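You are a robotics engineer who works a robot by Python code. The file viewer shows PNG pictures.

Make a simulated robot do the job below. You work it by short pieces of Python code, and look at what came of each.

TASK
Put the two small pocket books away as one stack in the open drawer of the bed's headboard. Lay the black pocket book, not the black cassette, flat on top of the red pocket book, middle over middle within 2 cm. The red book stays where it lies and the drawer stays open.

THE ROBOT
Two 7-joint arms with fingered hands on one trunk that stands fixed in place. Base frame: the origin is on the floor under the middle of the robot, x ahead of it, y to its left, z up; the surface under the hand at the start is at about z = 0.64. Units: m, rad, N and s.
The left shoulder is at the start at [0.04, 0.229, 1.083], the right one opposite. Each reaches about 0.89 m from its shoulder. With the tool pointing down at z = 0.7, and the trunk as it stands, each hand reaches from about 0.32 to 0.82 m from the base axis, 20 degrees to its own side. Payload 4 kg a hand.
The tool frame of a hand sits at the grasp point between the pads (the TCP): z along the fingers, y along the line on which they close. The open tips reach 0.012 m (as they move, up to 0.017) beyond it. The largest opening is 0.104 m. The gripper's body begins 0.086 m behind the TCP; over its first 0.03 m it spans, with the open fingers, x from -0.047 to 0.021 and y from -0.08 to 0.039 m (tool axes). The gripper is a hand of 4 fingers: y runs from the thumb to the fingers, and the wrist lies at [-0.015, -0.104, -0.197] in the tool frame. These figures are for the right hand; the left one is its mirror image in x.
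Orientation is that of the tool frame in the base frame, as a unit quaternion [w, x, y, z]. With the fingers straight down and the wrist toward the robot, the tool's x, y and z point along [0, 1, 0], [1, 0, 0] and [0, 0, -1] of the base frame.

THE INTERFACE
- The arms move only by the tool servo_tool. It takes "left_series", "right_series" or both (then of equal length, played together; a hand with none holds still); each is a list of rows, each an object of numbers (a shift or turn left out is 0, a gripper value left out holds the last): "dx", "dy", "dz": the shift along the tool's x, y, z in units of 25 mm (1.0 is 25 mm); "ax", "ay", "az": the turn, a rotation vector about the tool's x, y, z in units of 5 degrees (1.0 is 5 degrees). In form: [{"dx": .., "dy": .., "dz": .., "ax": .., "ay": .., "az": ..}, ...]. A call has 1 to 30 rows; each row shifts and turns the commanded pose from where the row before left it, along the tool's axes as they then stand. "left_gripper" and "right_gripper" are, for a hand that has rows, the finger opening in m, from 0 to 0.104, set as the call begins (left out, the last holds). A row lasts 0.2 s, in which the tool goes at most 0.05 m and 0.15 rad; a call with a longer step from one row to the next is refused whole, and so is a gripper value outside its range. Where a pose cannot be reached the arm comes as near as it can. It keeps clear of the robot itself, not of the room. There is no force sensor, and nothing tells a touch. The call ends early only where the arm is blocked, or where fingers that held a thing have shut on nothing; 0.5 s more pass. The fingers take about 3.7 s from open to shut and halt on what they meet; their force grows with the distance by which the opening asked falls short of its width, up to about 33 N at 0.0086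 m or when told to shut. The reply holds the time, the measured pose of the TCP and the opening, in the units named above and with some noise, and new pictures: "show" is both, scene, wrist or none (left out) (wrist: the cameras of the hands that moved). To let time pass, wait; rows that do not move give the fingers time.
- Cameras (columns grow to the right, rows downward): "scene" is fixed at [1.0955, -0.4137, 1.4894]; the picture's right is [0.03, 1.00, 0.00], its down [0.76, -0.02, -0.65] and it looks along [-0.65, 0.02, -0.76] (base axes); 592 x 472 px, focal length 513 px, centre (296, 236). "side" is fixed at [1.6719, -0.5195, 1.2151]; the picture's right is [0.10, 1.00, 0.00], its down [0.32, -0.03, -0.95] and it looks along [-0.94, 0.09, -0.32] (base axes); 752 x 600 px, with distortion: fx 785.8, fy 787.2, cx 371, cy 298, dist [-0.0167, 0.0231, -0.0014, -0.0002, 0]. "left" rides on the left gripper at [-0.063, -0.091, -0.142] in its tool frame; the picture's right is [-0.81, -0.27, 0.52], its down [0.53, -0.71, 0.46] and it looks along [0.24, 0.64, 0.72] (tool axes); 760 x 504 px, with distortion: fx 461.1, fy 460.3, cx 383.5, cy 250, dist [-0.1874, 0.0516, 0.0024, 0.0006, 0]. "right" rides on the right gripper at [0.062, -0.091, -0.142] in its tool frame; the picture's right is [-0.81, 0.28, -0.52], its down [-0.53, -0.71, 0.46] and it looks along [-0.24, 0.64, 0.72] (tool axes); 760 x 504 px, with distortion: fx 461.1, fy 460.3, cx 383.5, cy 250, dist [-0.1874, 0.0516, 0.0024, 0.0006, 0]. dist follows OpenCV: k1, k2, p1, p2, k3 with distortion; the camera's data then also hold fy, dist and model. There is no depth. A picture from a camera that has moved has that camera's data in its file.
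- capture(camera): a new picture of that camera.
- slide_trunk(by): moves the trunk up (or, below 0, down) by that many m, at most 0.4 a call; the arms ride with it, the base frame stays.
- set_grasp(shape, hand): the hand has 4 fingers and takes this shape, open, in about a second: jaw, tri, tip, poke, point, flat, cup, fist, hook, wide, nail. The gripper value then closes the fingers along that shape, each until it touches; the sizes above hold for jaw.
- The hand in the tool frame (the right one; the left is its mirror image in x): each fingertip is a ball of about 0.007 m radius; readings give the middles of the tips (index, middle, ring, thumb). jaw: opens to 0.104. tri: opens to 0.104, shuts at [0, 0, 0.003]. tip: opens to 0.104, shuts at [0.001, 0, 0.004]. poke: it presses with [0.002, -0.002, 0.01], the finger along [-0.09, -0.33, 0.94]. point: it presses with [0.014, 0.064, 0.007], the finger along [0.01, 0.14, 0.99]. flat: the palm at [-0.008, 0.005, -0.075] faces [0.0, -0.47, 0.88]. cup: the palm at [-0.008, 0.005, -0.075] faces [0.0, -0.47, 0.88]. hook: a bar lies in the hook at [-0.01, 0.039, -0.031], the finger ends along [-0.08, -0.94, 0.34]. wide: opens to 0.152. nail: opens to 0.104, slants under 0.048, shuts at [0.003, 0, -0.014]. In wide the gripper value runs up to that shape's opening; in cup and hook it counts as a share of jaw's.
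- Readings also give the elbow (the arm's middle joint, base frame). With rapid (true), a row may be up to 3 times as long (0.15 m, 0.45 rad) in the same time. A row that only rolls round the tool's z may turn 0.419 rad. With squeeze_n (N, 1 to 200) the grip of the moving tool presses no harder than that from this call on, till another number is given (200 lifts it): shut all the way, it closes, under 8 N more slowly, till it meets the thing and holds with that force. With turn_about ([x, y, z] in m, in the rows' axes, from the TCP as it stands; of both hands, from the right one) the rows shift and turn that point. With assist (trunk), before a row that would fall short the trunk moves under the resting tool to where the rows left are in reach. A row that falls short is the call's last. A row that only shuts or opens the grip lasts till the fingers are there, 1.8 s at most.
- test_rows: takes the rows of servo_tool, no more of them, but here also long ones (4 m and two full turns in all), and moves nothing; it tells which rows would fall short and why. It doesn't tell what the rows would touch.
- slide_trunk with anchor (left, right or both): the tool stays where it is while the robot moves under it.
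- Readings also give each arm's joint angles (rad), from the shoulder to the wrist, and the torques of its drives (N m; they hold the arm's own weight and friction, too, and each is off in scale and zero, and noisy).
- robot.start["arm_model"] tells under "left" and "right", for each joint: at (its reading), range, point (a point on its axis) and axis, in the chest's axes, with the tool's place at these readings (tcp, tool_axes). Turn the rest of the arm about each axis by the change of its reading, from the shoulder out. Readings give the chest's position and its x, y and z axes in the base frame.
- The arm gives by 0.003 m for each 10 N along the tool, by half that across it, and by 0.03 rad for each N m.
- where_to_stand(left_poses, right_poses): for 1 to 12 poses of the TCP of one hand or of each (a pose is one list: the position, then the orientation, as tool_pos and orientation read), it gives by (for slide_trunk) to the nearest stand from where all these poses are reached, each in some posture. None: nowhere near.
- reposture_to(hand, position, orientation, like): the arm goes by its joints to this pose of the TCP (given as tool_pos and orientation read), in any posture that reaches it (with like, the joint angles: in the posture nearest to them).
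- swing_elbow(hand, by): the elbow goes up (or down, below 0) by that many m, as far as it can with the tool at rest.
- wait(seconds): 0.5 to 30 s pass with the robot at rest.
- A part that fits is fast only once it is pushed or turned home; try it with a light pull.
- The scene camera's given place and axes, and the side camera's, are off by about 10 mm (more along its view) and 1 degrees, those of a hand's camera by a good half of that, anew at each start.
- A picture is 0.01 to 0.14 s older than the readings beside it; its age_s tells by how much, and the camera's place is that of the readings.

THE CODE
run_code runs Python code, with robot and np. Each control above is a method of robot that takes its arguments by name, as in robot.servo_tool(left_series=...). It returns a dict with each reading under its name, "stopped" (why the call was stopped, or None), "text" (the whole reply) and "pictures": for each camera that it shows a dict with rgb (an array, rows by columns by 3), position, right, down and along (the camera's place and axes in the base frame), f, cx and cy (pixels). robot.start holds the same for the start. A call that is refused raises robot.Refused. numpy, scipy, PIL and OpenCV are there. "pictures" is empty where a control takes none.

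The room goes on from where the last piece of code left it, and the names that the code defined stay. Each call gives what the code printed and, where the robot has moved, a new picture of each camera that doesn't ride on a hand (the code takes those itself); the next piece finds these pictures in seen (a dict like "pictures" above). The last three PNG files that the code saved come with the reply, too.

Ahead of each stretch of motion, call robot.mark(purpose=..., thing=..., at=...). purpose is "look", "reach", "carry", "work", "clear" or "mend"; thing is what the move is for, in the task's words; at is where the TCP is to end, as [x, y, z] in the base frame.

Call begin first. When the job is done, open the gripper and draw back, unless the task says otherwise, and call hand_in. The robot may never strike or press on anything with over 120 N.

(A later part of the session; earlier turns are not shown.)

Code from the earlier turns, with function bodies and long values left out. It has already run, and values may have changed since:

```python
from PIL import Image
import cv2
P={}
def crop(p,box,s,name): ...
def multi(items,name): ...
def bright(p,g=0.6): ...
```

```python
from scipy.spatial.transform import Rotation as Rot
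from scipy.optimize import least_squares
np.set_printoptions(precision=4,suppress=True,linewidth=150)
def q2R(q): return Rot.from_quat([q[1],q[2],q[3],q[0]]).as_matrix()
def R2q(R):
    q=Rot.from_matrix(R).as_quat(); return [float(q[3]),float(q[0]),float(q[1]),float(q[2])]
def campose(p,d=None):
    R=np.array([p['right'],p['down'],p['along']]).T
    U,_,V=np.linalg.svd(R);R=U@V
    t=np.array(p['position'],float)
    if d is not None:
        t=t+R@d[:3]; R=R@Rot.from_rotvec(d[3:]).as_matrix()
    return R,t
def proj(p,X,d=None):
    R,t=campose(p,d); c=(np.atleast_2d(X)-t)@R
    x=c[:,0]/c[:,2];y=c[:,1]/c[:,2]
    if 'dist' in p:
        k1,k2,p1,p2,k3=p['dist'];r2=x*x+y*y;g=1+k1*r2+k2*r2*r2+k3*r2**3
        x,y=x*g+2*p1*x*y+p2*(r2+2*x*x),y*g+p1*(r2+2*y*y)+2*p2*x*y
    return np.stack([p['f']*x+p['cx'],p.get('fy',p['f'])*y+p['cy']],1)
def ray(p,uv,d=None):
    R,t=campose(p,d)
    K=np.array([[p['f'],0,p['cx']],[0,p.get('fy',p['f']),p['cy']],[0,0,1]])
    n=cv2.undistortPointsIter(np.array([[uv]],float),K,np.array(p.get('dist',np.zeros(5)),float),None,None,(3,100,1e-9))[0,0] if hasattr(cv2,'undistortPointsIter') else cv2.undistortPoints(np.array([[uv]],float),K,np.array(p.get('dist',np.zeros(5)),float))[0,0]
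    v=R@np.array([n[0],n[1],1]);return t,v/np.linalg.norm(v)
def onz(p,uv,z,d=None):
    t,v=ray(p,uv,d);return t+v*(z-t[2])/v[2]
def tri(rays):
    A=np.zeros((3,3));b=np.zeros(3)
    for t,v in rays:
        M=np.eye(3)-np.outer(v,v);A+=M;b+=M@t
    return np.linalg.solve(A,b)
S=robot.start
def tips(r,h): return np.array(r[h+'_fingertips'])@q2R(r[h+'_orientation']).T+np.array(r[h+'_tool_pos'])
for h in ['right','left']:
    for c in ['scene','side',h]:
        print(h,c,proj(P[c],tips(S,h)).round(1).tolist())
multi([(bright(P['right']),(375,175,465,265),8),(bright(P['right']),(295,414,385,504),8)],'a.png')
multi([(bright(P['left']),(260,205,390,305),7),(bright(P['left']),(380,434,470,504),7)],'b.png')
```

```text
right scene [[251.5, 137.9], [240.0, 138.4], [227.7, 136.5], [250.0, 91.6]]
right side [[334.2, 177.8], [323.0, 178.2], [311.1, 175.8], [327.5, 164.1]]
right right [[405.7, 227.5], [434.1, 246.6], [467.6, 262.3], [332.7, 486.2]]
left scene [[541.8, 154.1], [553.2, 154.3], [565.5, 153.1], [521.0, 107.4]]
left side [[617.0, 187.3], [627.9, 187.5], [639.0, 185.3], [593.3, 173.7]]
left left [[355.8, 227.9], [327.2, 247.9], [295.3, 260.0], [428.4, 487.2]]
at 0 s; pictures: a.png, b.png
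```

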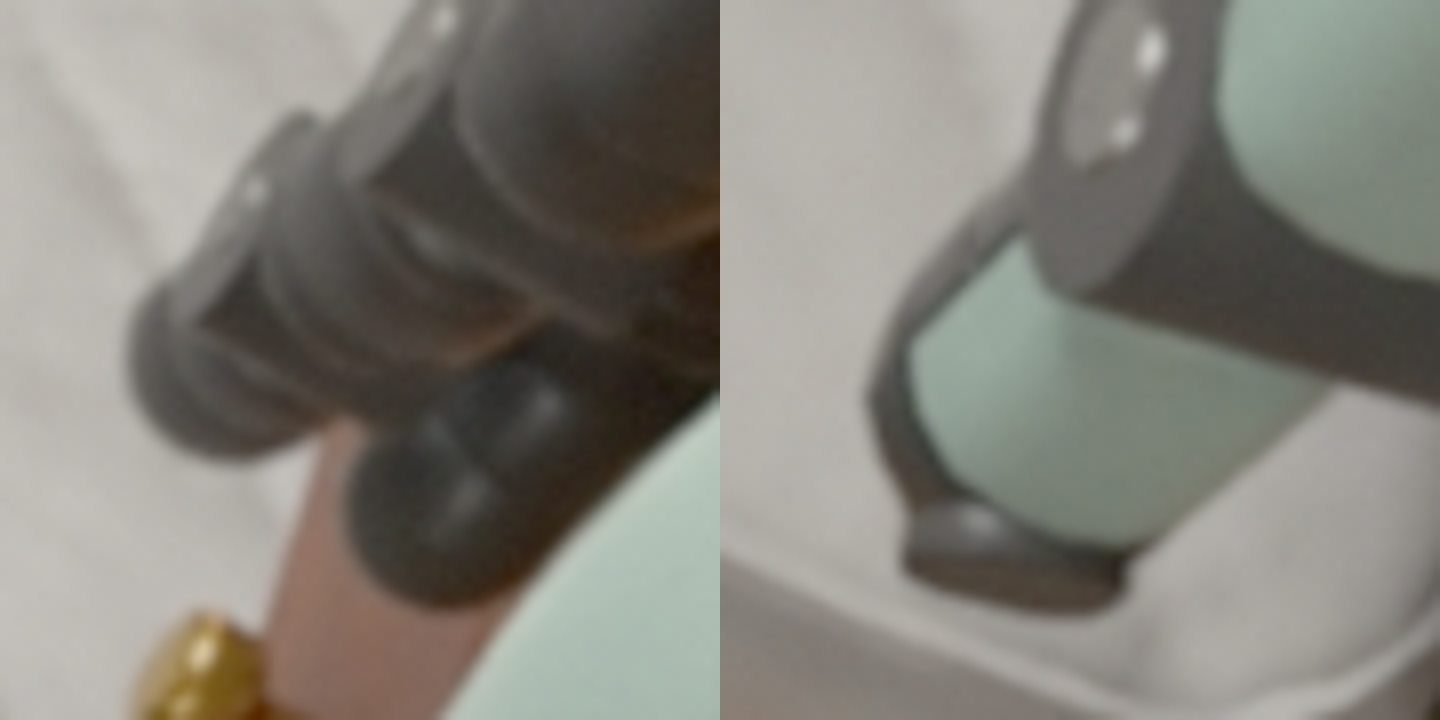

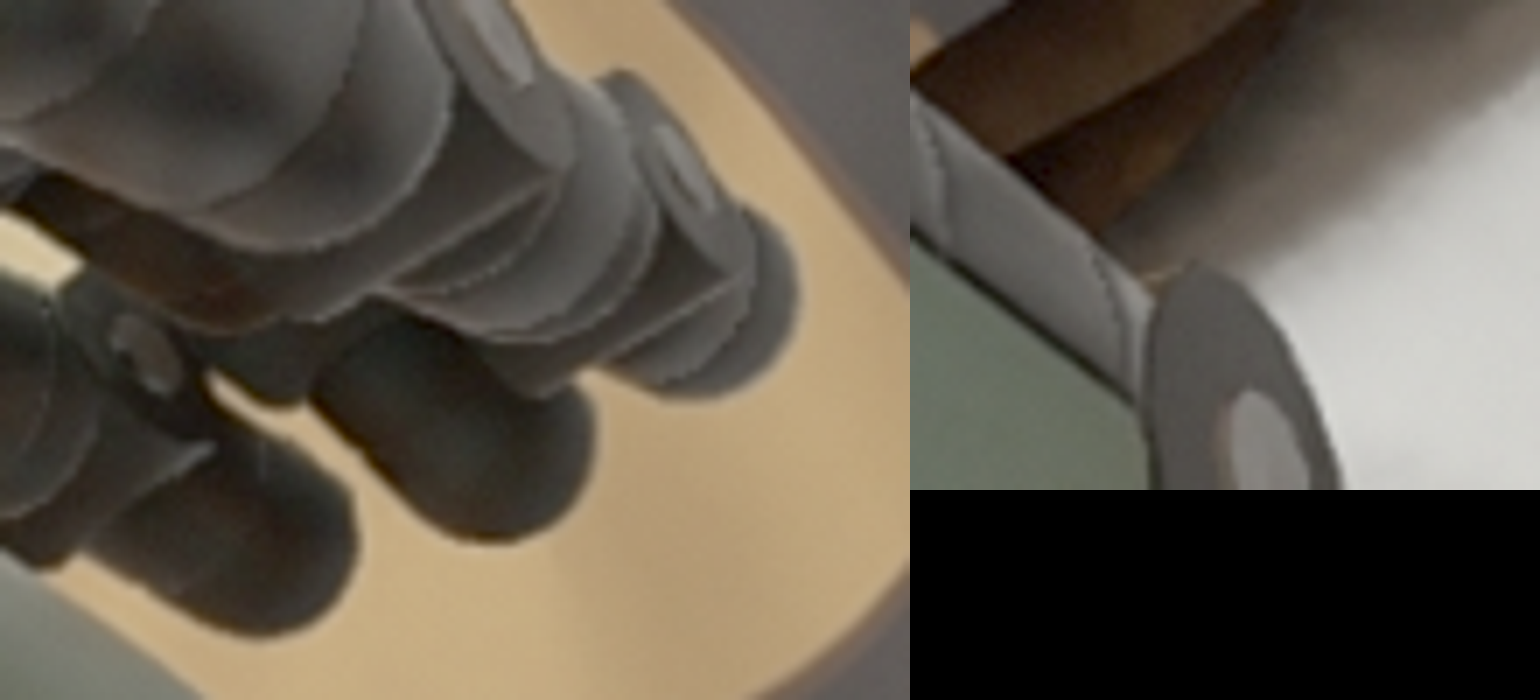

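```python
OBS=[] # (picture, camname, pointname, uv, sigma)
def ob(c,n,u,v,s=0.7,p=None): OBS.append((p if p is not None else P[c],c,n,np.array([u,v],float),s))
KN={}
for h in ['right','left']:
    for i,t in enumerate(tips(S,h)): KN[f'{h}{i}']=t
ob('scene','right0',195+46.3,95+51.2,1);ob('scene','right1',195+34.8,95+53,1);ob('scene','right2',195+23,95+52,1)
ob('scene','left0',500+333/9,80+702/9,1);ob('scene','left1',500+432/9,80+705/9,1);ob('scene','left2',500+548/9,80+695/9,1);ob('scene','left3',500+128/9,80+275/9,1.2)
ob('side','right0',344.0,177.5,1);ob('side','right1',332.7,178.8,1);ob('side','right2',321.6,177.3,1)
ob('side','left0',627.2,185.5,1);ob('side','left1',638.2,186.5,1);ob('side','left2',649.2,184,1)
ob('right','right0',375+232/8,175+360/8,3);ob('right','right1',375+447/8,175+510/8,3);ob('right','right3',295+300/8,414+510/8,7)
ob('left','left0',260+695/7,205+298/7,3);ob('left','left1',260+497/7,205+445/7,3);ob('left','left2',260+260/7,205+540/7,3)
# black book
for n,u,v in [('bA',14.2,18.5),('bB',62.8,16.1),('bC',65.7,46.0),('bD',14.8,48.7),('bC_',65.7,48.8),('bD_',14.8,51.5)]: ob('scene',n,255+u,325+v)
for n,u,v in [('bA',12.2,23.5),('bB',70.5,21.0),('bC',76.7,40.3),('bD',15.0,43.0),('bC_',76.7,45.7),('bD_',15.3,48.5)]: ob('side',n,355+u,400+v)
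for n,u,v in [('bC',290,104),('bD',823,428),('bA',645,738),('bB',76,405),('bB_',65,437),('bA_',630,768)]: ob('right',n,185+u/9,205+v/9)
for n,u,v in [('bC',158,415),('bC_',155,458),('bB_',508,747),('bB',522,700)]: ob('left',n,700+u/9,90+v/9,1)
# cassette hubs
ob('side','h1',340+451/6,525+175/6);ob('side','h2',340+232/6,525+189/6)
ob('right','h1',295+196/6,105+155/6);ob('right','h2',295+321/6,105+240/6)
ob('left','h1',590+192/6,105/6);ob('left','h2',590+328/6,17/6)
# red
for n,u,v in [('rA',265,243),('rB',648,111),('rC',772,527),('rD',368,682),('rC_',782,563),('rD_',385,716)]: ob('scene',n,50+u/9,275+v/9)
for n,u,v in [('rA',100,246),('rB',520,168),('rC',692,385),('rD',245,478),('rC_',692,450),('rD_',250,537)]: ob('side',n,145+u/9,325+v/9)
ob('right','rA',350+642/4,230+662/4)
# knobs
ob('scene','k1',768/4,200+522/4);ob('side','k1',80+1035/5,200+794/5);ob('right','k1',350+199/4,230+122/4,1)
ob('scene','k2',50+210/9,275+254/9);ob('side','k2',80+445/5,200+511/5)
# drawer front top ends, side walls, shelf corner, coin
ob('scene','f1',722/4,200+108/4,1);ob('side','f1',80+945/5,200+455/5,1)
ob('scene','f2',614/4,200+982/4,1);ob('side','f2',80+897/5,200+960/5,1)
ob('scene','f3',659/4,200+1060/4,1);ob('side','f3',80+910/5,200+1258/5,1)
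ob('scene','coin',602/4,200+573/4);ob('side','coin',80+792/5,200+888/5)
ob('scene','w1',688/4,200+148/4,1.5);ob('side','w1',80+895/5,200+511/5,1.5)
ob('scene','w2',585/4,200+962/4,1.5);ob('side','w2',80+838/5,200+997/5,1.5)
ob('scene','u1',366/4,200+108/4,2);ob('side','u1',80+473/5,200+438/5,2);ob('right','u1',350+735/4,230+1003/4,2)
ob('scene','u2',118/4,200+993/4,1.5);ob('side','u2',80+231/5,200+946/5,1.5)
ob('scene','s1',81,175.5,2);ob('side','s1',80+480/5,200+95/5,2);ob('right','s1',350+1090/4,230+978/4,2)
CAMS=['scene','side','right','left']
def solve(extra=None):
    names=sorted({o[2] for o in OBS if o[2] not in KN})
    X0=[tri([ray(o[0],o[3]) for o in OBS if o[2]==n]) for n in names]
    def unpack(x):
        D={c:x[6*i:6*i+6] for i,c in enumerate(CAMS)}
        X=dict(KN);X.update({n:x[24+3*i:27+3*i] for i,n in enumerate(names)});return D,X
    def f(x):
        D,X=unpack(x);r=[]
        for p,c,n,uv,s in OBS: r+=list((proj(p,X[n],D[c])[0]-uv)/s)
        for c in CAMS:
            k=1 if c in('scene','side') else .55
            r+=list(D[c]/(k*np.array([.007,.007,.014,.012,.012,.012])))
        for b in 'br':
            z=np.mean([X[b+k][2] for k in 'ABCD'])
            r+=[(X[b+k][2]-z)/.0005 for k in 'ABCD']
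            for k in 'ABCD':
                if b+k+'_' in X: r+=list((X[b+k+'_']-X[b+k])[:2]/.0005)
        r+=[(X['f1'][2]-X['f2'][2])/.002,(X['w1'][2]-X['w2'][2])/.002,(X['h1'][2]-X['h2'][2])/.0005]
        return np.array(r)
    s=least_squares(f,np.concatenate([np.zeros(24)]+X0),x_scale=0.01,loss='soft_l1',f_scale=2)
    D,X=unpack(s.x)
    for i,o in enumerate(OBS):
        if np.hypot(*s.fun[2*i:2*i+2])>1.8: print('res',o[1],o[2],s.fun[2*i:2*i+2]*o[4])
    return D,X,names
D,X,names=solve()
for c in CAMS: print(c,D[c])
for n in names: print(n,X[n])
def rect(X,b):
    A,B,C,Dd=[X[b+k] for k in 'ABCD']
    u=(B-A+C-Dd)/2;v=(Dd-A+C-B)/2
    print(b,'centre',(A+B+C+Dd)/4,'AB',np.linalg.norm(u),np.degrees(np.arctan2(u[1],u[0])),'AD',np.linalg.norm(v),np.degrees(np.arctan2(v[1],v[0])))
rect(X,'b');rect(X,'r')
```

```text
res right right3 [  2.1859 -12.826 ]
scene [ 0.004  -0.0055  0.015   0.012   0.0084  0.019 ]
side [-0.0006 -0.0008 -0.0027 -0.0007 -0.0125  0.0042]
right [ 0.0008  0.0036 -0.0092  0.0029 -0.001   0.0057]
left [-0.0021 -0.0092  0.009   0.0001 -0.0011  0.0028]
bA [ 0.6065 -0.4386  0.6501]
bA_ [ 0.6065 -0.4388  0.6414]
bB [ 0.6059 -0.3497  0.6499]
bB_ [ 0.6059 -0.3498  0.6403]
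bC [ 0.6659 -0.3491  0.6499]
bC_ [ 0.666  -0.349   0.6407]
bD [ 0.6659 -0.439   0.65  ]
bD_ [ 0.666 -0.439  0.641]
coin [ 0.6576 -0.6229  0.7589]
f1 [ 0.4668 -0.5835  0.8222]
f2 [ 0.8416 -0.5811  0.8223]
f3 [ 0.8405 -0.5825  0.7439]
h1 [ 0.9273 -0.4099  0.6509]
h2 [ 0.9272 -0.4519  0.6509]
k1 [ 0.6528 -0.5539  0.7826]
k2 [ 0.6526 -0.7088  0.8717]
rA [ 0.5793 -0.7484  0.7696]
rB [ 0.5524 -0.6832  0.7696]
rC [ 0.6452 -0.6462  0.7695]
rC_ [ 0.6453 -0.6464  0.7583]
rD [ 0.6723 -0.7108  0.7695]
rD_ [ 0.6724 -0.7109  0.759 ]
s1 [ 0.4536 -0.7217  0.9391]
u1 [ 0.4658 -0.7339  0.8329]
u2 [ 0.8404 -0.7316  0.8326]
w1 [ 0.476  -0.6     0.8071]
w2 [ 0.829  -0.5959  0.8073]
b centre [ 0.6361 -0.3941  0.65  ] AB 0.0893944399864049 90.19470615981929 AD 0.059752027696658584 0.12707776277449123
r centre [ 0.6123 -0.6972  0.7696] AB 0.07030221017659406 112.60685639855568 AD 0.10013862510454102 21.867899081534805
at 0 s; pictures: none, as the robot has not moved
```

```python
multi([(bright(P['side']),(245,5,435,195),5),(bright(P['side']),(540,5,700,195),5)],'a.png')
multi([(bright(P['scene']),(155,0,300,165),6),(bright(P['scene']),(470,0,592,165),6)],'b.png')
multi([(bright(P['scene']),(0,0,220,260),4),(bright(P['side']),(0,0,270,380),3)],'c.png')
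```

```text
at 0 s; pictures: a.png, b.png, c.png
```

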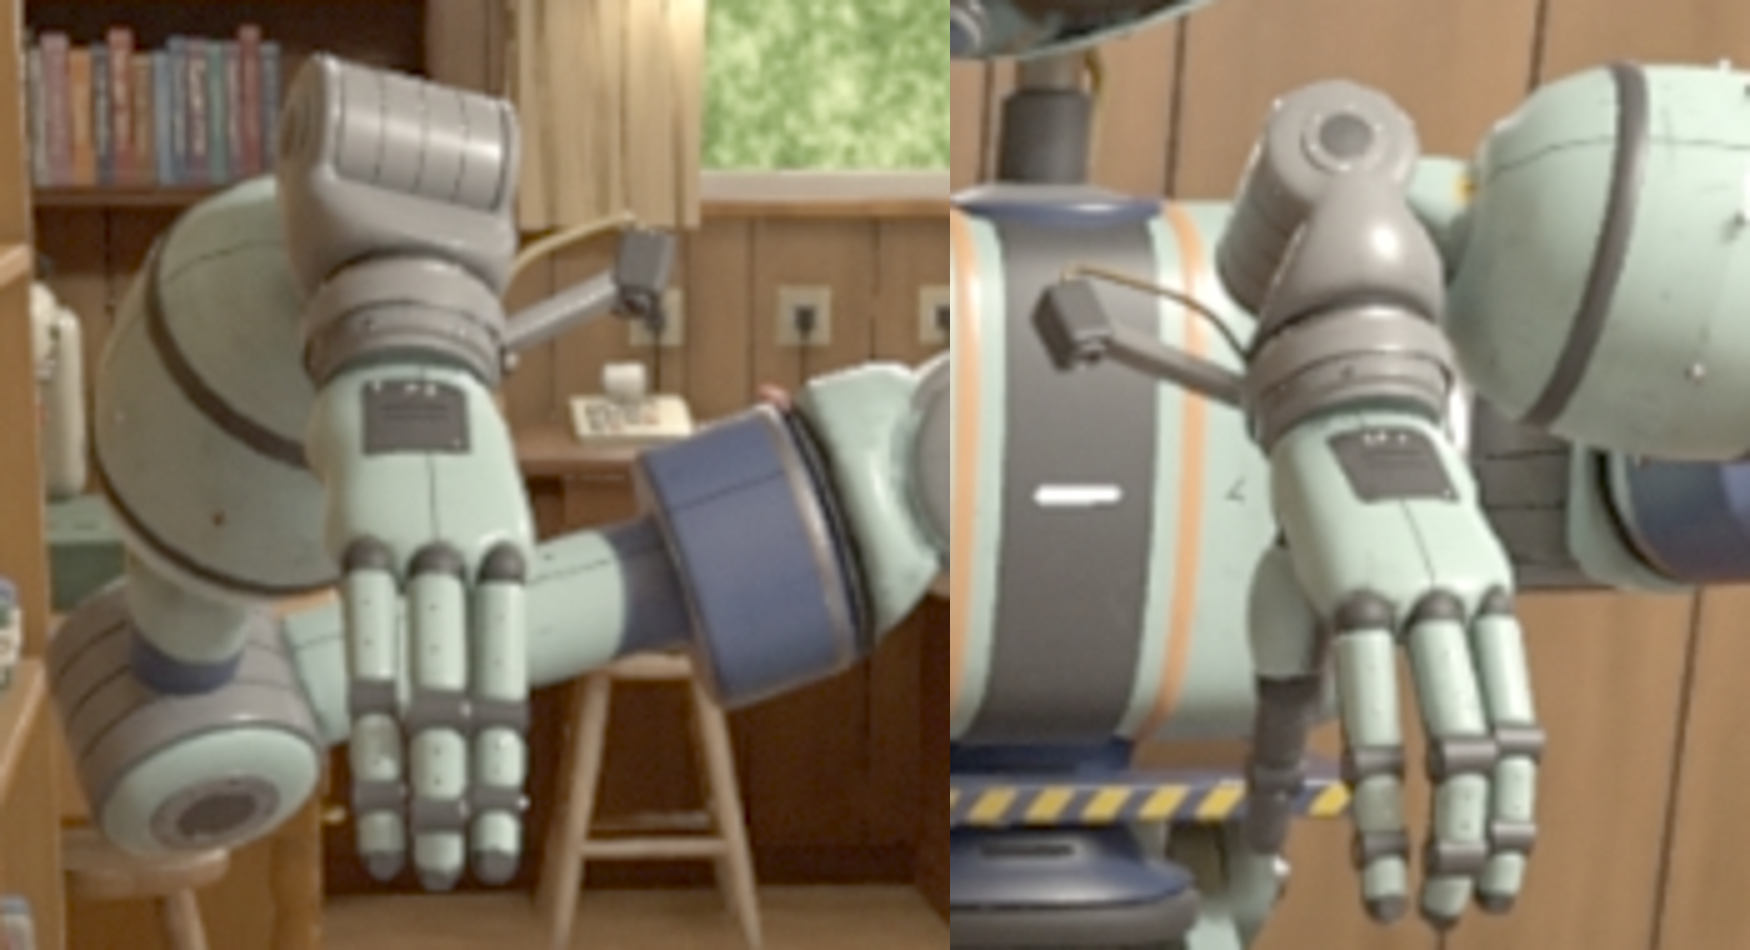

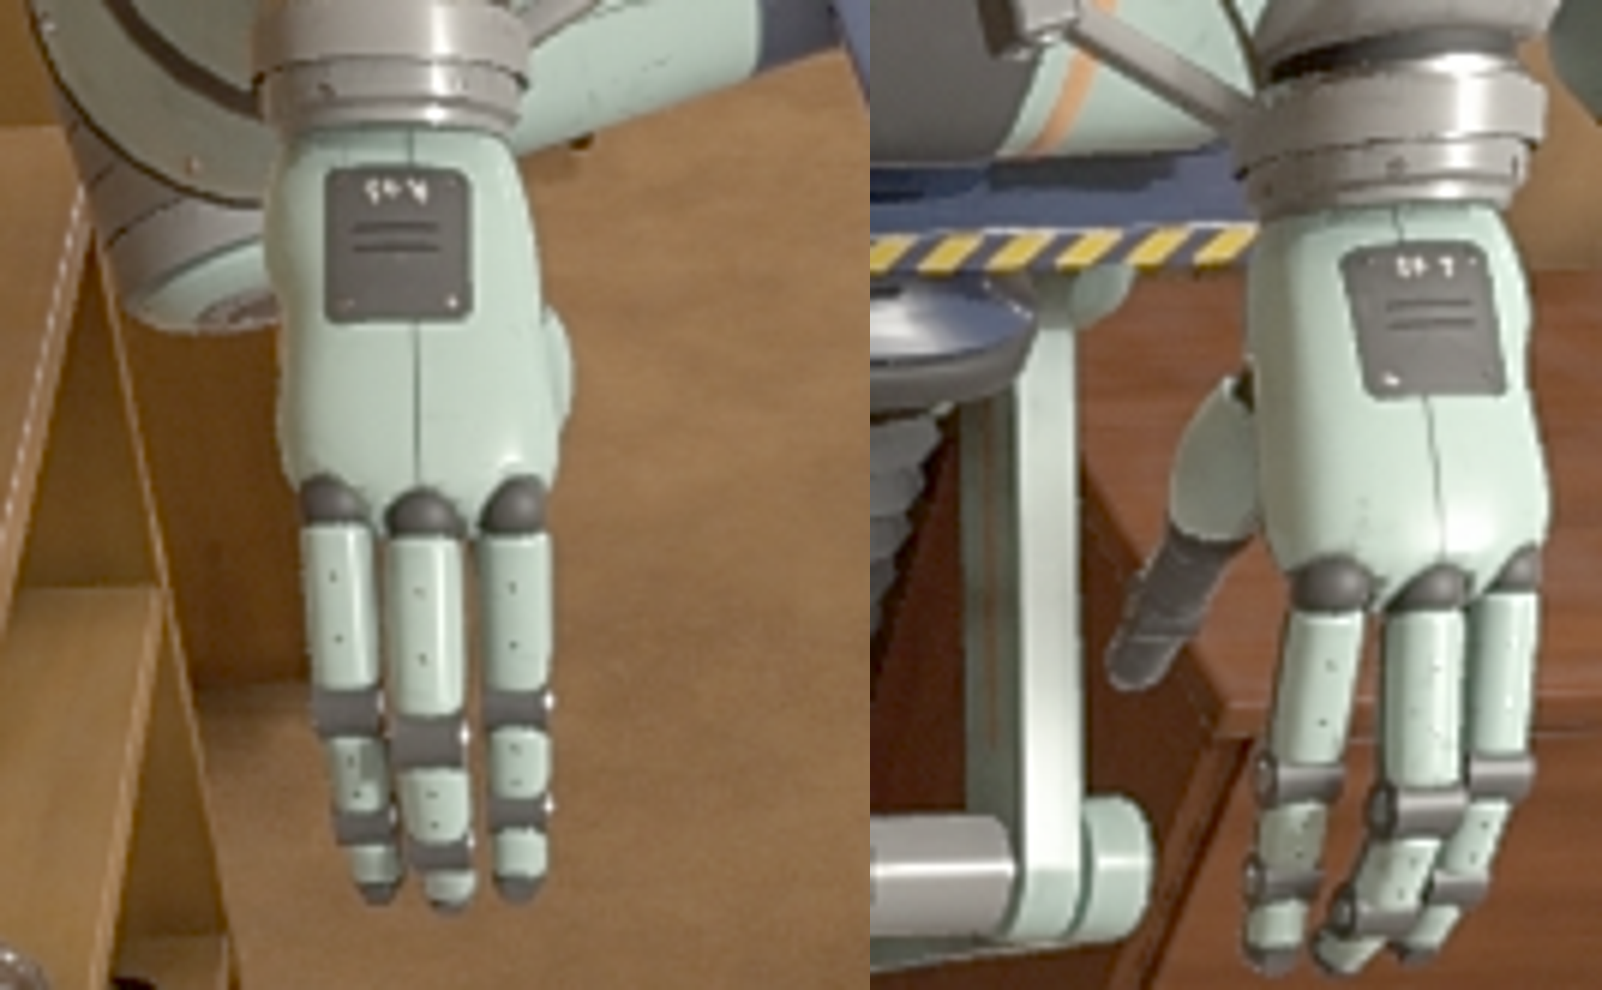

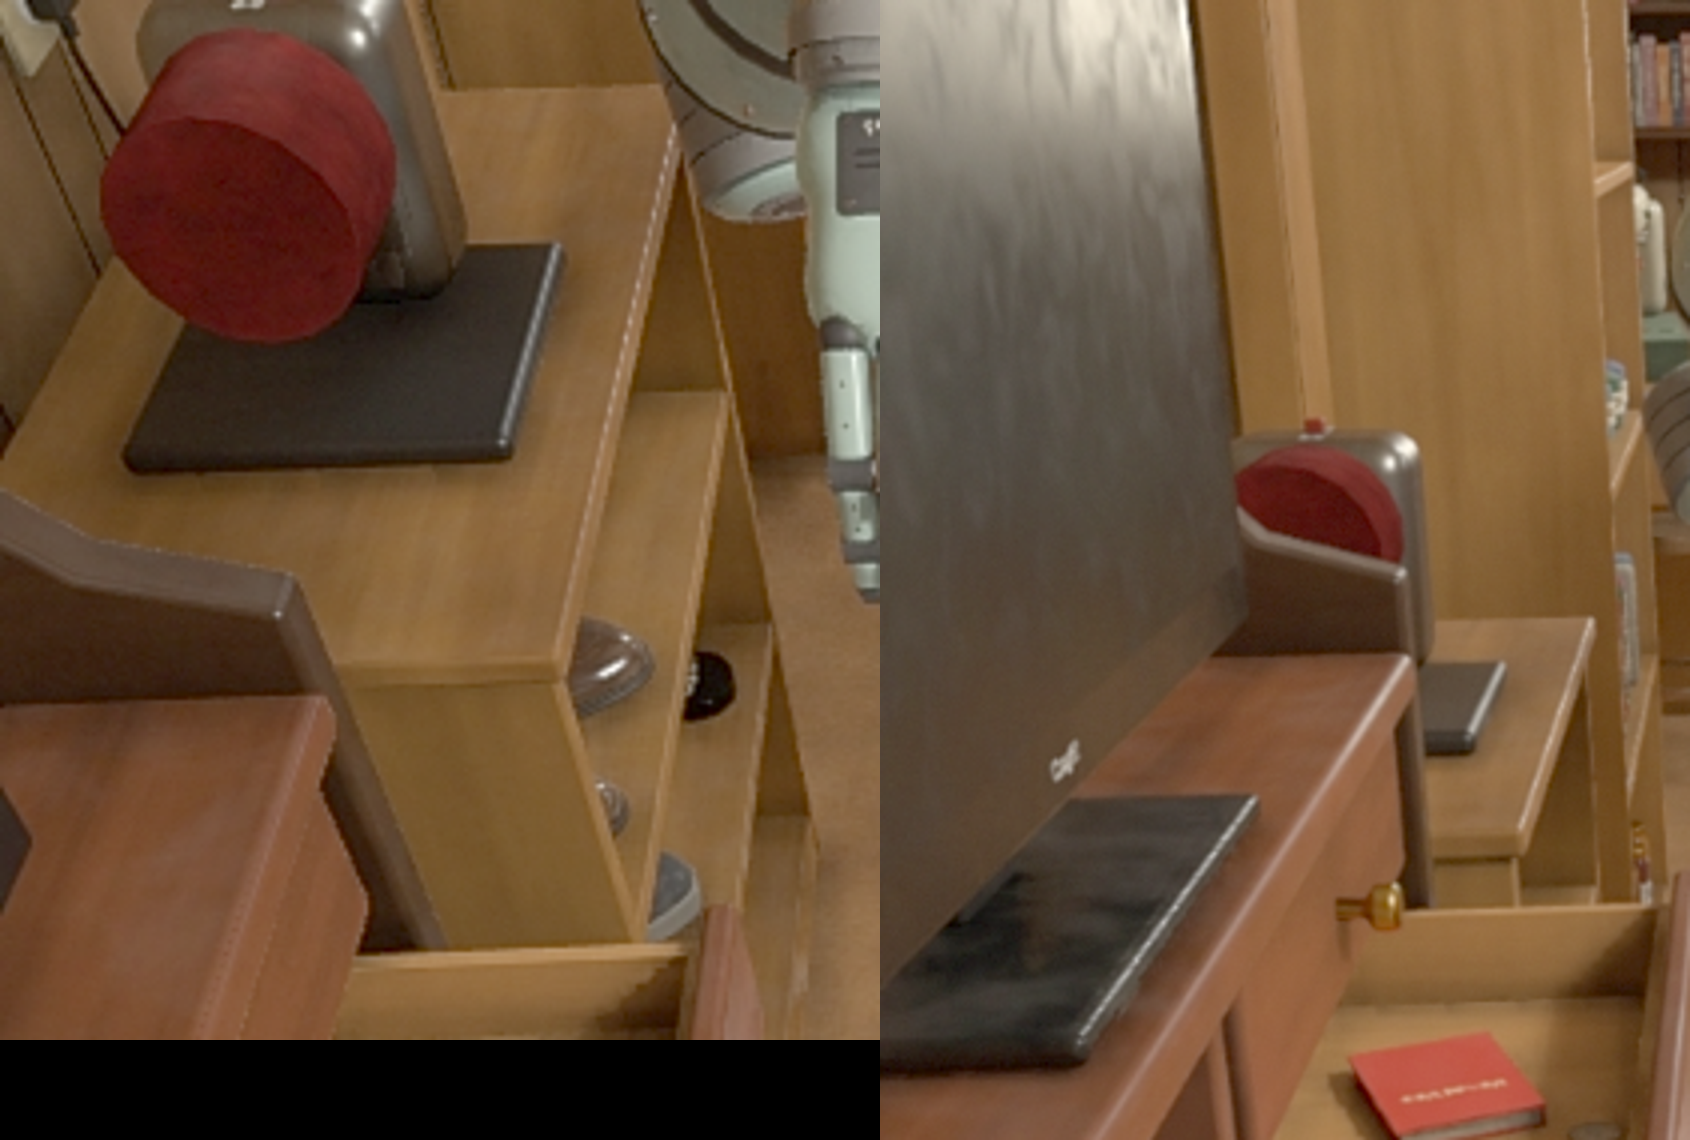

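```python
def toolray(c,uv,h):
    t,v=ray(P[c],uv,D[c]);R=q2R(S[h+'_orientation']);o=np.array(S[h+'_tool_pos'])
    t=R.T@(t-o);v=R.T@v
    if h=='left': t[0]*=-1;v[0]*=-1
    return t,v
sR=lambda u,v:toolray('side',(245+u/5,5+v/5),'right')
sL=lambda u,v:toolray('side',(540+(u-950)/5,5+v/5),'left')
cR=lambda u,v:toolray('scene',(155+u/6,v/6),'right')
cL=lambda u,v:toolray('scene',(470+(u-870)/6,v/6),'left')
J={'iMCP':[sR(502,568),sL(1366,616),cR(515,508),cL(1332,588)],
'iPIP':[sR(498,716),sL(1374,763),cR(521,710),cL(1300,781)],
'iDIP':[sR(497,800),sL(1381,846),cR(521,815),cL(1282,888)],
'mMCP':[sR(436,568),sL(1435,616),cR(425,518),cL(1432,595)],
'mPIP':[sR(438,712),sL(1462,757),cR(431,742),cL(1420,810)],
'rMCP':[sR(368,565),sL(1490,610),cR(333,505),cL(1510,580)],
'rPIP':[sR(374,697),sL(1515,742),cR(348,713),cL(1498,778)],
'tIP':[sL(1272,782),cL(1150,615),toolray('right',(368,436),'right')],
'tMCP':[sL(1285,680),cL(1205,530),toolray('right',(432,375),'right'),toolray('left',(332,462),'left')],
'cam':[sR(643,268),sL(1072,320)],
'wrist':[sR(398,140),sL(1315,195)]}
for k,v in J.items(): print(k,tri(v))
def T2(a,b): return tri([ray(P['scene'],(a[0]/4,a[1]/4),D['scene']),ray(P['side'],((b[0]-880)/3,b[1]/3),D['side'])])
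print('post top',T2((280,613),(1400,573)))
print('shoe rack',T2((560,660),(1522,835)),T2((660,87),(1591,620)))
print('machine',T2((352,38),(1405,443)))
print('base plate',T2((560,245),(1504,662)))
t,v=ray(P['side'],((1250-880)/3,615/3),D['side'])
for x in [.5,.6,.7]: print('tv',t+v*(x-t[0])/v[0])
t,v=ray(P['side'],((1257-880)/3,797/3),D['side']);print('tv foot',t+v*(.95-t[2])/v[2])
t,v=ray(P['side'],((1595-880)/3,200/3),D['side'])
for x in [-.3,-.5]: print('bookcase',t+v*(x-t[0])/v[0])
```

```text
iMCP [ 0.0109  0.0308 -0.0821]
iPIP [ 0.0091  0.0468 -0.0391]
iDIP [ 0.0079  0.0559 -0.0149]
mMCP [-0.0096  0.0358 -0.0828]
mPIP [-0.0105  0.0651 -0.0435]
rMCP [-0.0301  0.0304 -0.0833]
rPIP [-0.0297  0.0589 -0.0473]
tIP [ 0.0029 -0.0529 -0.0181]
tMCP [ 0.0047 -0.0428 -0.0518]
cam [ 0.0656 -0.1014 -0.1643]
wrist [-0.0144 -0.1027 -0.204 ]
post top [ 0.4568 -0.7222  0.9853]
shoe rack [ 0.2431 -0.6969  0.7776] [-0.3681 -0.7063  0.7866]
machine [-0.0143 -0.7917  0.9886]
base plate [-0.1326 -0.7469  0.8021]
tv [ 0.5    -0.79    0.9745]
tv [ 0.6    -0.767   0.9951]
tv [ 0.7    -0.7441  1.0158]
tv foot [ 0.7409 -0.7399  0.95  ]
bookcase [-0.3    -0.6692  1.1365]
bookcase [-0.5    -0.6843  1.1284]
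at 0 s; pictures: none, as the robot has not moved
```

```python
robot.mark(purpose="reach",thing="black pocket book",at=[0.636,-0.394,0.651])
r=robot.set_grasp(shape='tip',hand='right');print(r['text'])
p=robot.capture(camera='right')['pictures']['right'];Image.fromarray(p['rgb']).save('a.png')
ps=robot.capture(camera='scene')['pictures']['scene'];pd=robot.capture(camera='side')['pictures']['side']
multi([(bright(pd),(245,5,435,195),5),(bright(ps),(155,0,300,165),6)],'b.png')
```

```text
time: 0.9
left_tool_pos: [0.4526, -0.0184, 0.9895]
left_orientation: [-0.001, 0.708, 0.707, 0.001]
left_grip_width: 0.1037
left_shape: jaw
left_fingertips: [[-0.0059, 0.0579, 0.0031], [0.0115, 0.0583, 0.0037], [0.0281, 0.0602, 0.0001], [-0.0003, -0.0586, 0.0021]]
left_joint angles: [1.721, 0.312, -1.367, 2.073, 1.154, -1.824, 1.656]
left_joint torques: [15.64, -0.33, 9.04, -0.98, -0.64, -0.14, -0.07]
left_elbow: [0.3735, 0.3079, 1.1412]
right_tool_pos: [0.4201, -0.4665, 1.0064]
right_orientation: [0.0, 0.71, 0.704, -0.001]
right_grip_width: 0.1033
right_shape: tip
right_fingertips: [[0.0008, 0.0578, 0.0032], [-0.0089, -0.0039, -0.0418], [-0.0245, -0.0078, -0.0496], [0.0003, -0.0591, 0.0019]]
right_joint angles: [0.145, 1.258, 0.525, 2.1, 1.325, -1.703, 0.363]
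right_joint torques: [7.62, 15.16, 6.05, 0.23, -0.26, 0.56, -0.04]
right_elbow: [0.08, -0.5612, 0.9949]
trunk travel left (down, up): [-0.288, 0.219]
chest position: [0.0143, -0.0007, 1.0828]
chest axes: [[0.9999, -0.0002, -0.0134], [0.0002, 1.0, 0.0001], [0.0134, -0.0001, 0.9999]]
at 1 s; pictures: scene, side, a.png, b.png
```

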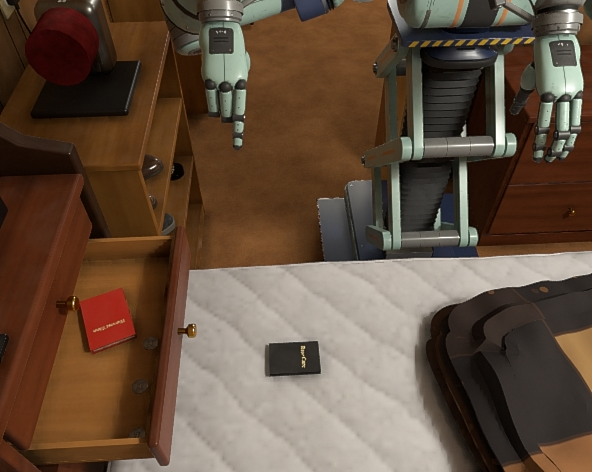

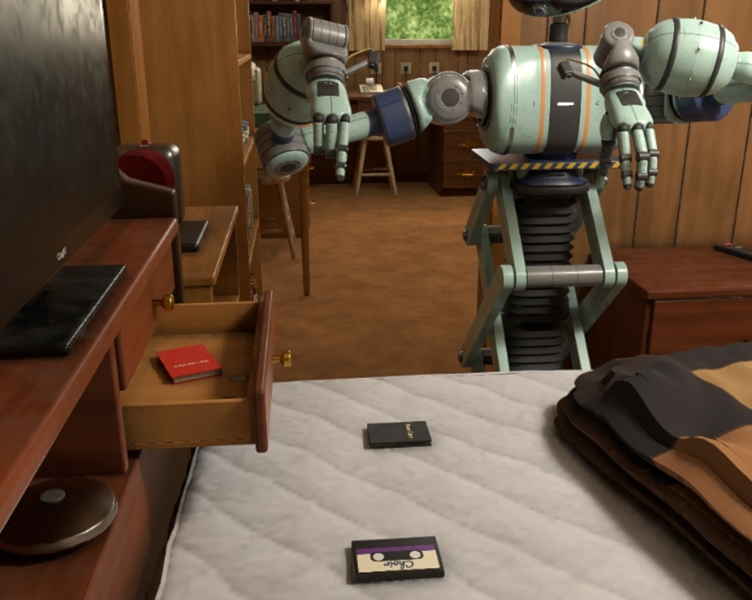

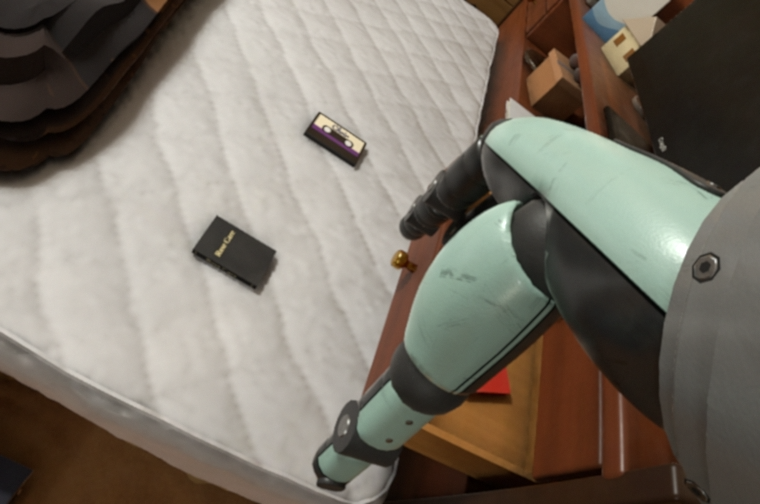

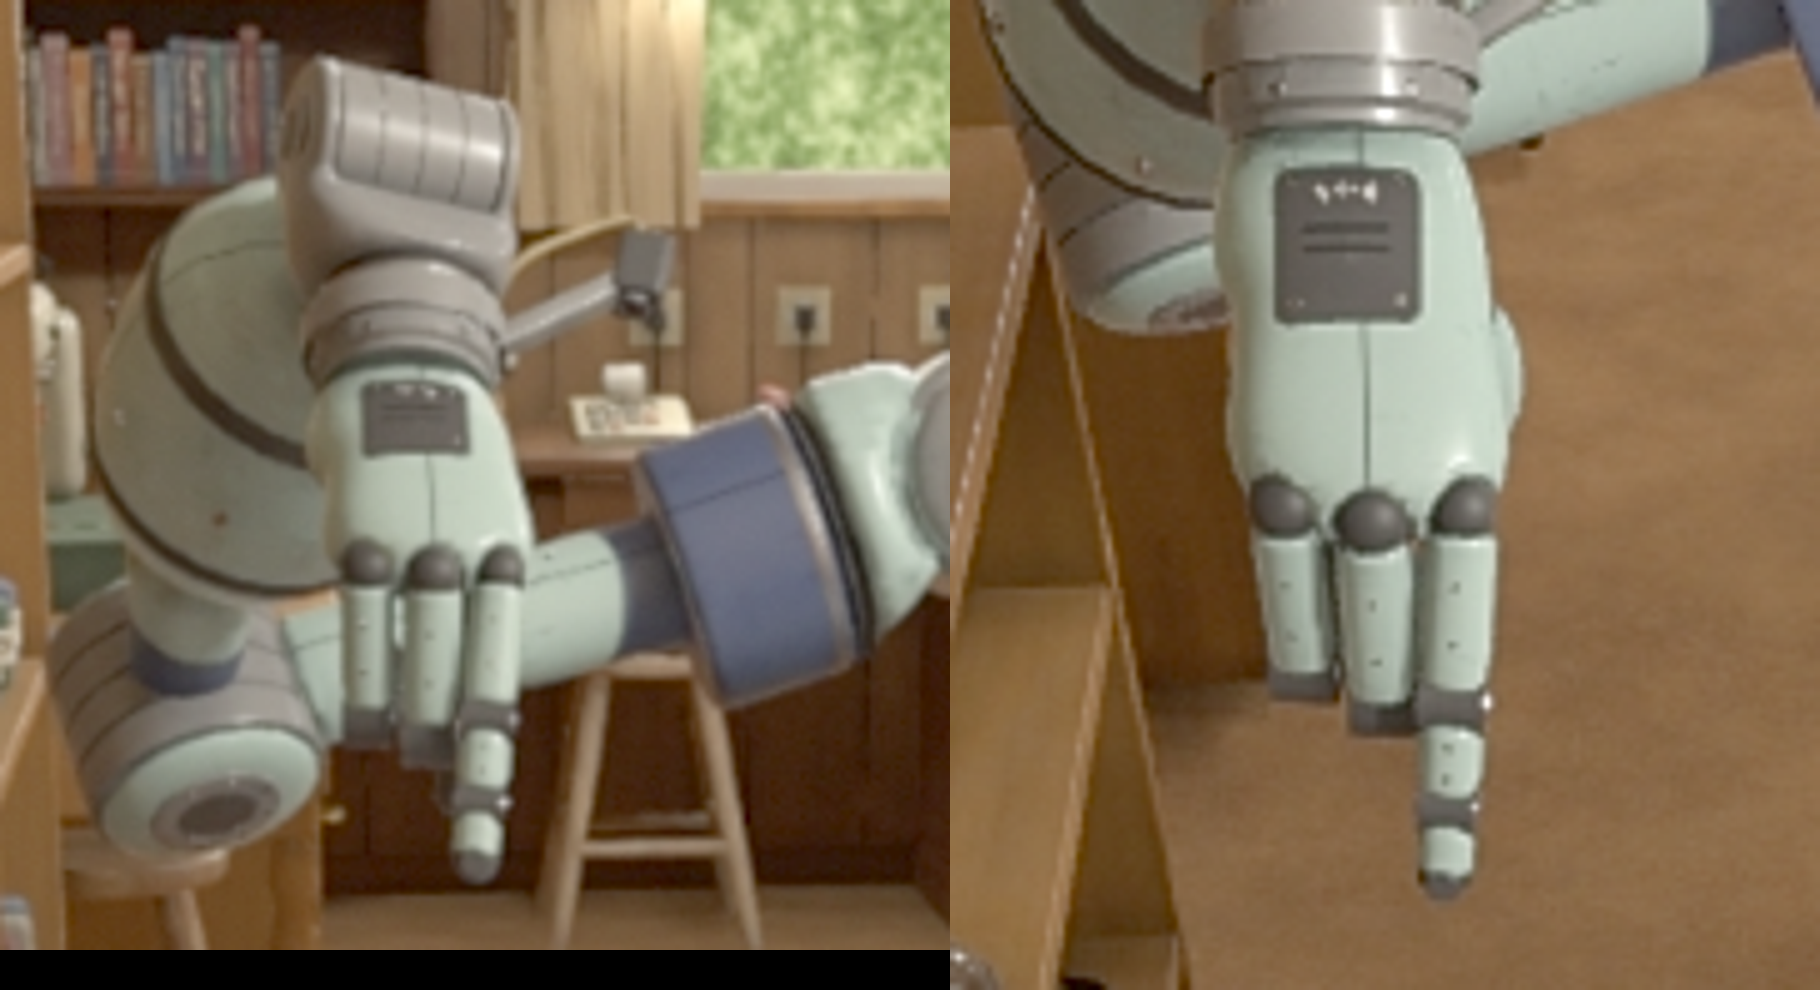

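```python
def Rtool(yaw,tilt,pitch=0):
    R0=np.array([[0,1,0],[1,0,0],[0,0,-1.]]).T
    # lean toward tool +x (base +y at yaw 0); pitch>0 lowers the finger side
    return Rot.from_euler('z',yaw,degrees=True).as_matrix()@Rot.from_euler('y',pitch,degrees=True).as_matrix()@Rot.from_euler('x',-tilt,degrees=True).as_matrix()@R0
print(Rtool(0,30))
def caps(a,b,ra,rb=None,n=6):
    rb=ra if rb is None else rb
    return [list(np.array(a)*(1-s)+np.array(b)*s)+[ra*(1-s)+rb*s] for s in np.linspace(0,1,n)]
def handmodel(w):
    h=w/2+.007;H={}
    H['index']=caps([.011,.031,-.082],[.006,.048,-.039],.009)+caps([.006,.048,-.039],[.001,h,.003],.009,.007)
    H['thumb']=caps([.005,-.03,-.095],[.005,-.043,-.052],.018,.012)+caps([.005,-.043,-.052],[0,-h,.002],.011,.007)
    H['mid']=caps([-.01,.036,-.083],[-.01,.04,-.034],.0105)+caps([-.01,.04,-.034],[-.009,-.004,-.04],.0105)
    H['ring']=caps([-.03,.03,-.083],[-.029,.034,-.038],.0115)+caps([-.029,.034,-.038],[-.025,-.008,-.048],.0105)
    H['palm']=caps([-.028,.022,-.09],[-.030,-.04,-.135],.016,.018,8)+caps([.006,.022,-.09],[.001,-.04,-.135],.016,.018,8)+caps([-.03,.005,-.09],[-.03,-.04,-.115],.016,.017)
    H['wrist']=caps([-.014,-.055,-.14],[-.015,-.075,-.165],.033,.036)+caps([-.015,-.075,-.165],[-.015,-.104,-.2],.04,.045)
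    H['cam']=caps([.062,-.091,-.145],[.068,-.105,-.165],.016)+caps([.015,-.06,-.14],[.062,-.095,-.15],.007)
    return {k:np.array(v) for k,v in H.items()}
BOX={'upper':([.46,-1,.832],[.845,-.732,.915]),'shelf':([.45,-1,.917],[2,-.718,.941]),'post':([.41,-1,0],[.458,-.718,.992]),
'knob':([.641,-.735,.860],[.664,-.700,.884]),'front':([.463,-.592,.742],[.845,-.573,.824]),'inner':([.47,-.604,.75],[.835,-.59,.807]),
'wall':([.470,-.9,.75],[.482,-.59,.807]),'knob1':([.641,-.575,.771],[.664,-.545,.795]),'rack':([-.37,-1,0],[.247,-.693,.787]),
'mach':([-.14,-1,.78],[.15,-.76,1.0]),'tv':([.5,-1,.97],[2,-.77,1.6])}
def clear(sph):
    out=[]
    for k,s in sph.items():
        for b,(lo,hi) in BOX.items():
            q=np.maximum(np.array(lo)-s[:,:3],s[:,:3]-np.array(hi))
            d=np.linalg.norm(np.maximum(q,0),axis=1)+np.minimum(q.max(1),0)-s[:,3]
            out.append((round(float(d.min()),4),k,b))
    return sorted(out)
def placed(H,p,R): return {k:np.c_[v[:,:3]@R.T+p,v[:,3]] for k,v in H.items()}
for yaw in [0,10,22,35]:
    for tilt in [20,25,30,35,40]:
        R=Rtool(yaw,tilt);p=np.array([.6123,-.697,.7775])-R@np.array([.0005,0,.003])
        print(yaw,tilt,clear(placed(handmodel(.09),p,R))[:4])
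for yaw in [0,90]:
    print(robot.where_to_stand(right_poses=[[.636,-.394,.65]+R2q(Rtool(yaw,32)),[.612,-.697,.78]+R2q(Rtool(22,32))])['text'])
```

```text
[[ 0.     1.     0.   ]
 [ 0.866  0.    -0.5  ]
 [-0.5    0.    -0.866]]
0 20 [(-0.0106, 'ring', 'knob'), (-0.0055, 'palm', 'knob'), (0.01, 'mid', 'knob'), (0.0106, 'ring', 'upper')]
0 25 [(-0.0034, 'ring', 'knob'), (0.0018, 'palm', 'knob'), (0.0146, 'ring', 'upper'), (0.0167, 'mid', 'knob')]
0 30 [(0.0024, 'ring', 'knob'), (0.0097, 'palm', 'knob'), (0.0188, 'ring', 'upper'), (0.023, 'mid', 'knob')]
0 35 [(0.0083, 'ring', 'knob'), (0.0177, 'palm', 'knob'), (0.0231, 'ring', 'upper'), (0.025, 'cam', 'front')]
0 40 [(0.014, 'ring', 'knob'), (0.0169, 'cam', 'front'), (0.0255, 'palm', 'knob'), (0.0275, 'ring', 'upper')]
10 20 [(-0.0053, 'ring', 'knob'), (-0.0018, 'palm', 'knob'), (0.0102, 'wrist', 'shelf'), (0.0143, 'palm', 'shelf')]
10 25 [(0.0013, 'ring', 'knob'), (0.0062, 'palm', 'knob'), (0.0205, 'ring', 'upper'), (0.0225, 'mid', 'knob')]
10 30 [(0.0069, 'ring', 'knob'), (0.0143, 'palm', 'knob'), (0.0247, 'ring', 'upper'), (0.0282, 'mid', 'knob')]
10 35 [(0.013, 'ring', 'knob'), (0.0224, 'palm', 'knob'), (0.0235, 'cam', 'front'), (0.029, 'ring', 'upper')]
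10 40 [(0.0113, 'cam', 'front'), (0.0181, 'ring', 'knob'), (0.0277, 'palm', 'front'), (0.0298, 'index', 'inner')]
22 20 [(-0.0077, 'wrist', 'shelf'), (0.0011, 'ring', 'knob'), (0.0029, 'palm', 'knob'), (0.0048, 'wrist', 'post')]
22 25 [(0.0053, 'wrist', 'shelf'), (0.0066, 'ring', 'knob'), (0.0112, 'palm', 'knob'), (0.0126, 'wrist', 'post')]
22 30 [(0.0124, 'ring', 'knob'), (0.0183, 'wrist', 'shelf'), (0.0195, 'palm', 'knob'), (0.0234, 'wrist', 'post')]
22 35 [(0.0178, 'ring', 'knob'), (0.0258, 'cam', 'front'), (0.0277, 'palm', 'knob'), (0.0293, 'ring', 'upper')]
22 40 [(0.0123, 'cam', 'front'), (0.023, 'ring', 'knob'), (0.027, 'palm', 'front'), (0.0271, 'index', 'inner')]
35 20 [(-0.0277, 'wrist', 'shelf'), (-0.0068, 'wrist', 'post'), (-0.0048, 'palm', 'shelf'), (-0.0027, 'wrist', 'upper')]
35 25 [(-0.0178, 'wrist', 'shelf'), (-0.0106, 'wrist', 'post'), (0.0041, 'wrist', 'upper'), (0.0052, 'palm', 'shelf')]
35 30 [(-0.0077, 'wrist', 'shelf'), (-0.0067, 'wrist', 'post'), (0.0122, 'wrist', 'upper'), (0.0153, 'palm', 'shelf')]
35 35 [(0.0023, 'wrist', 'post'), (0.0027, 'wrist', 'shelf'), (0.0212, 'wrist', 'upper'), (0.0232, 'ring', 'knob')]
35 40 [(0.0135, 'wrist', 'post'), (0.0135, 'wrist', 'shelf'), (0.0257, 'index', 'inner'), (0.028, 'ring', 'knob')]
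by: -0.1
by: -0.2
at 1 s; pictures: scene, side
```

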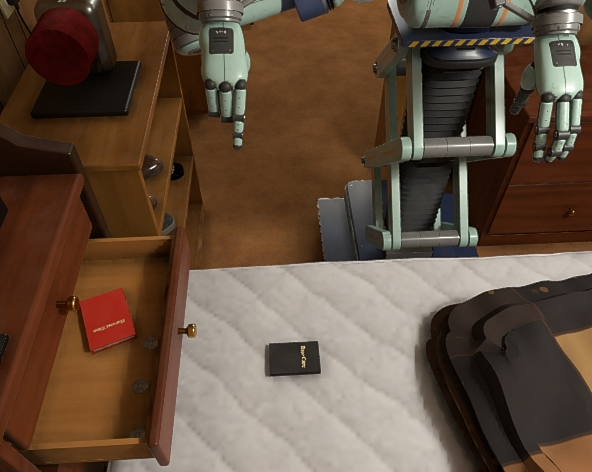

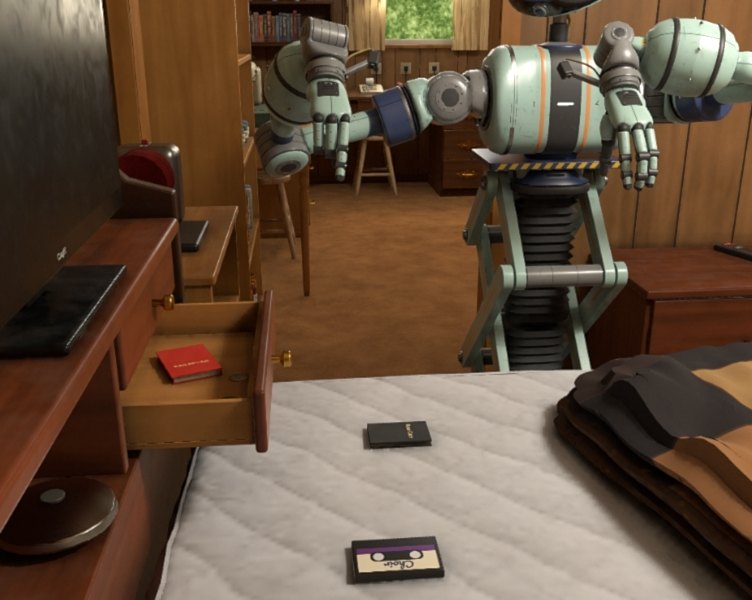

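```python
AM=S['arm_model']['right'];at=np.array(AM['at']);RNG=np.array(AM['range']);PT=np.array(AM['point']);AX=np.array(AM['axis']);AX/=np.linalg.norm(AX,axis=1)[:,None]
CH=np.array(S['chest position']);CA=np.array(S['chest axes']).T
def fk(q,dz=0,ch=None):
    R=CA.copy();t=(CH if ch is None else np.array(ch))+[0,0,dz];pts=[]
    for i in range(7):
        pts.append(R@PT[i]+t)
        Ri=Rot.from_rotvec(AX[i]*(q[i]-at[i])).as_matrix()
        t=t+R@(PT[i]-Ri@PT[i]);R=R@Ri
    return R@np.array(AM['tcp'])+t,R@np.array(AM['tool_axes']).T,np.array(pts)
p_,R_,pts=fk(np.array(S['right_joint angles']));print(p_,S['right_tool_pos']);print(R_);print(pts)
im=P['side']['rgb'].copy()
for u in proj(P['side'],pts,D['side']): cv2.circle(im,(int(u[0]),int(u[1])),2,(255,0,0),-1)
PL=np.array(S['arm_model']['left']['point'])@CA.T+CH
for u in proj(P['side'],PL,D['side']): cv2.circle(im,(int(u[0]),int(u[1])),2,(255,0,0),-1)
crop({'rgb':im},(230,0,752,200),3,'a.png')
```

```text
[ 0.4065 -0.4664  1.0133] [0.4206, -0.4663, 1.0068]
[[ 0.0078  0.9999  0.0123]
 [ 1.     -0.0079 -0.0009]
 [-0.0007  0.0123 -0.9999]]
[[ 0.0397 -0.1586  1.0832]
 [ 0.0397 -0.2296  1.0832]
 [ 0.0443 -0.3279  1.0517]
 [ 0.0792 -0.562   0.9966]
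 [ 0.1587 -0.5546  1.0654]
 [ 0.2996 -0.4804  1.2093]
 [ 0.3332 -0.4807  1.1657]]
at 1 s; pictures: a.png
```

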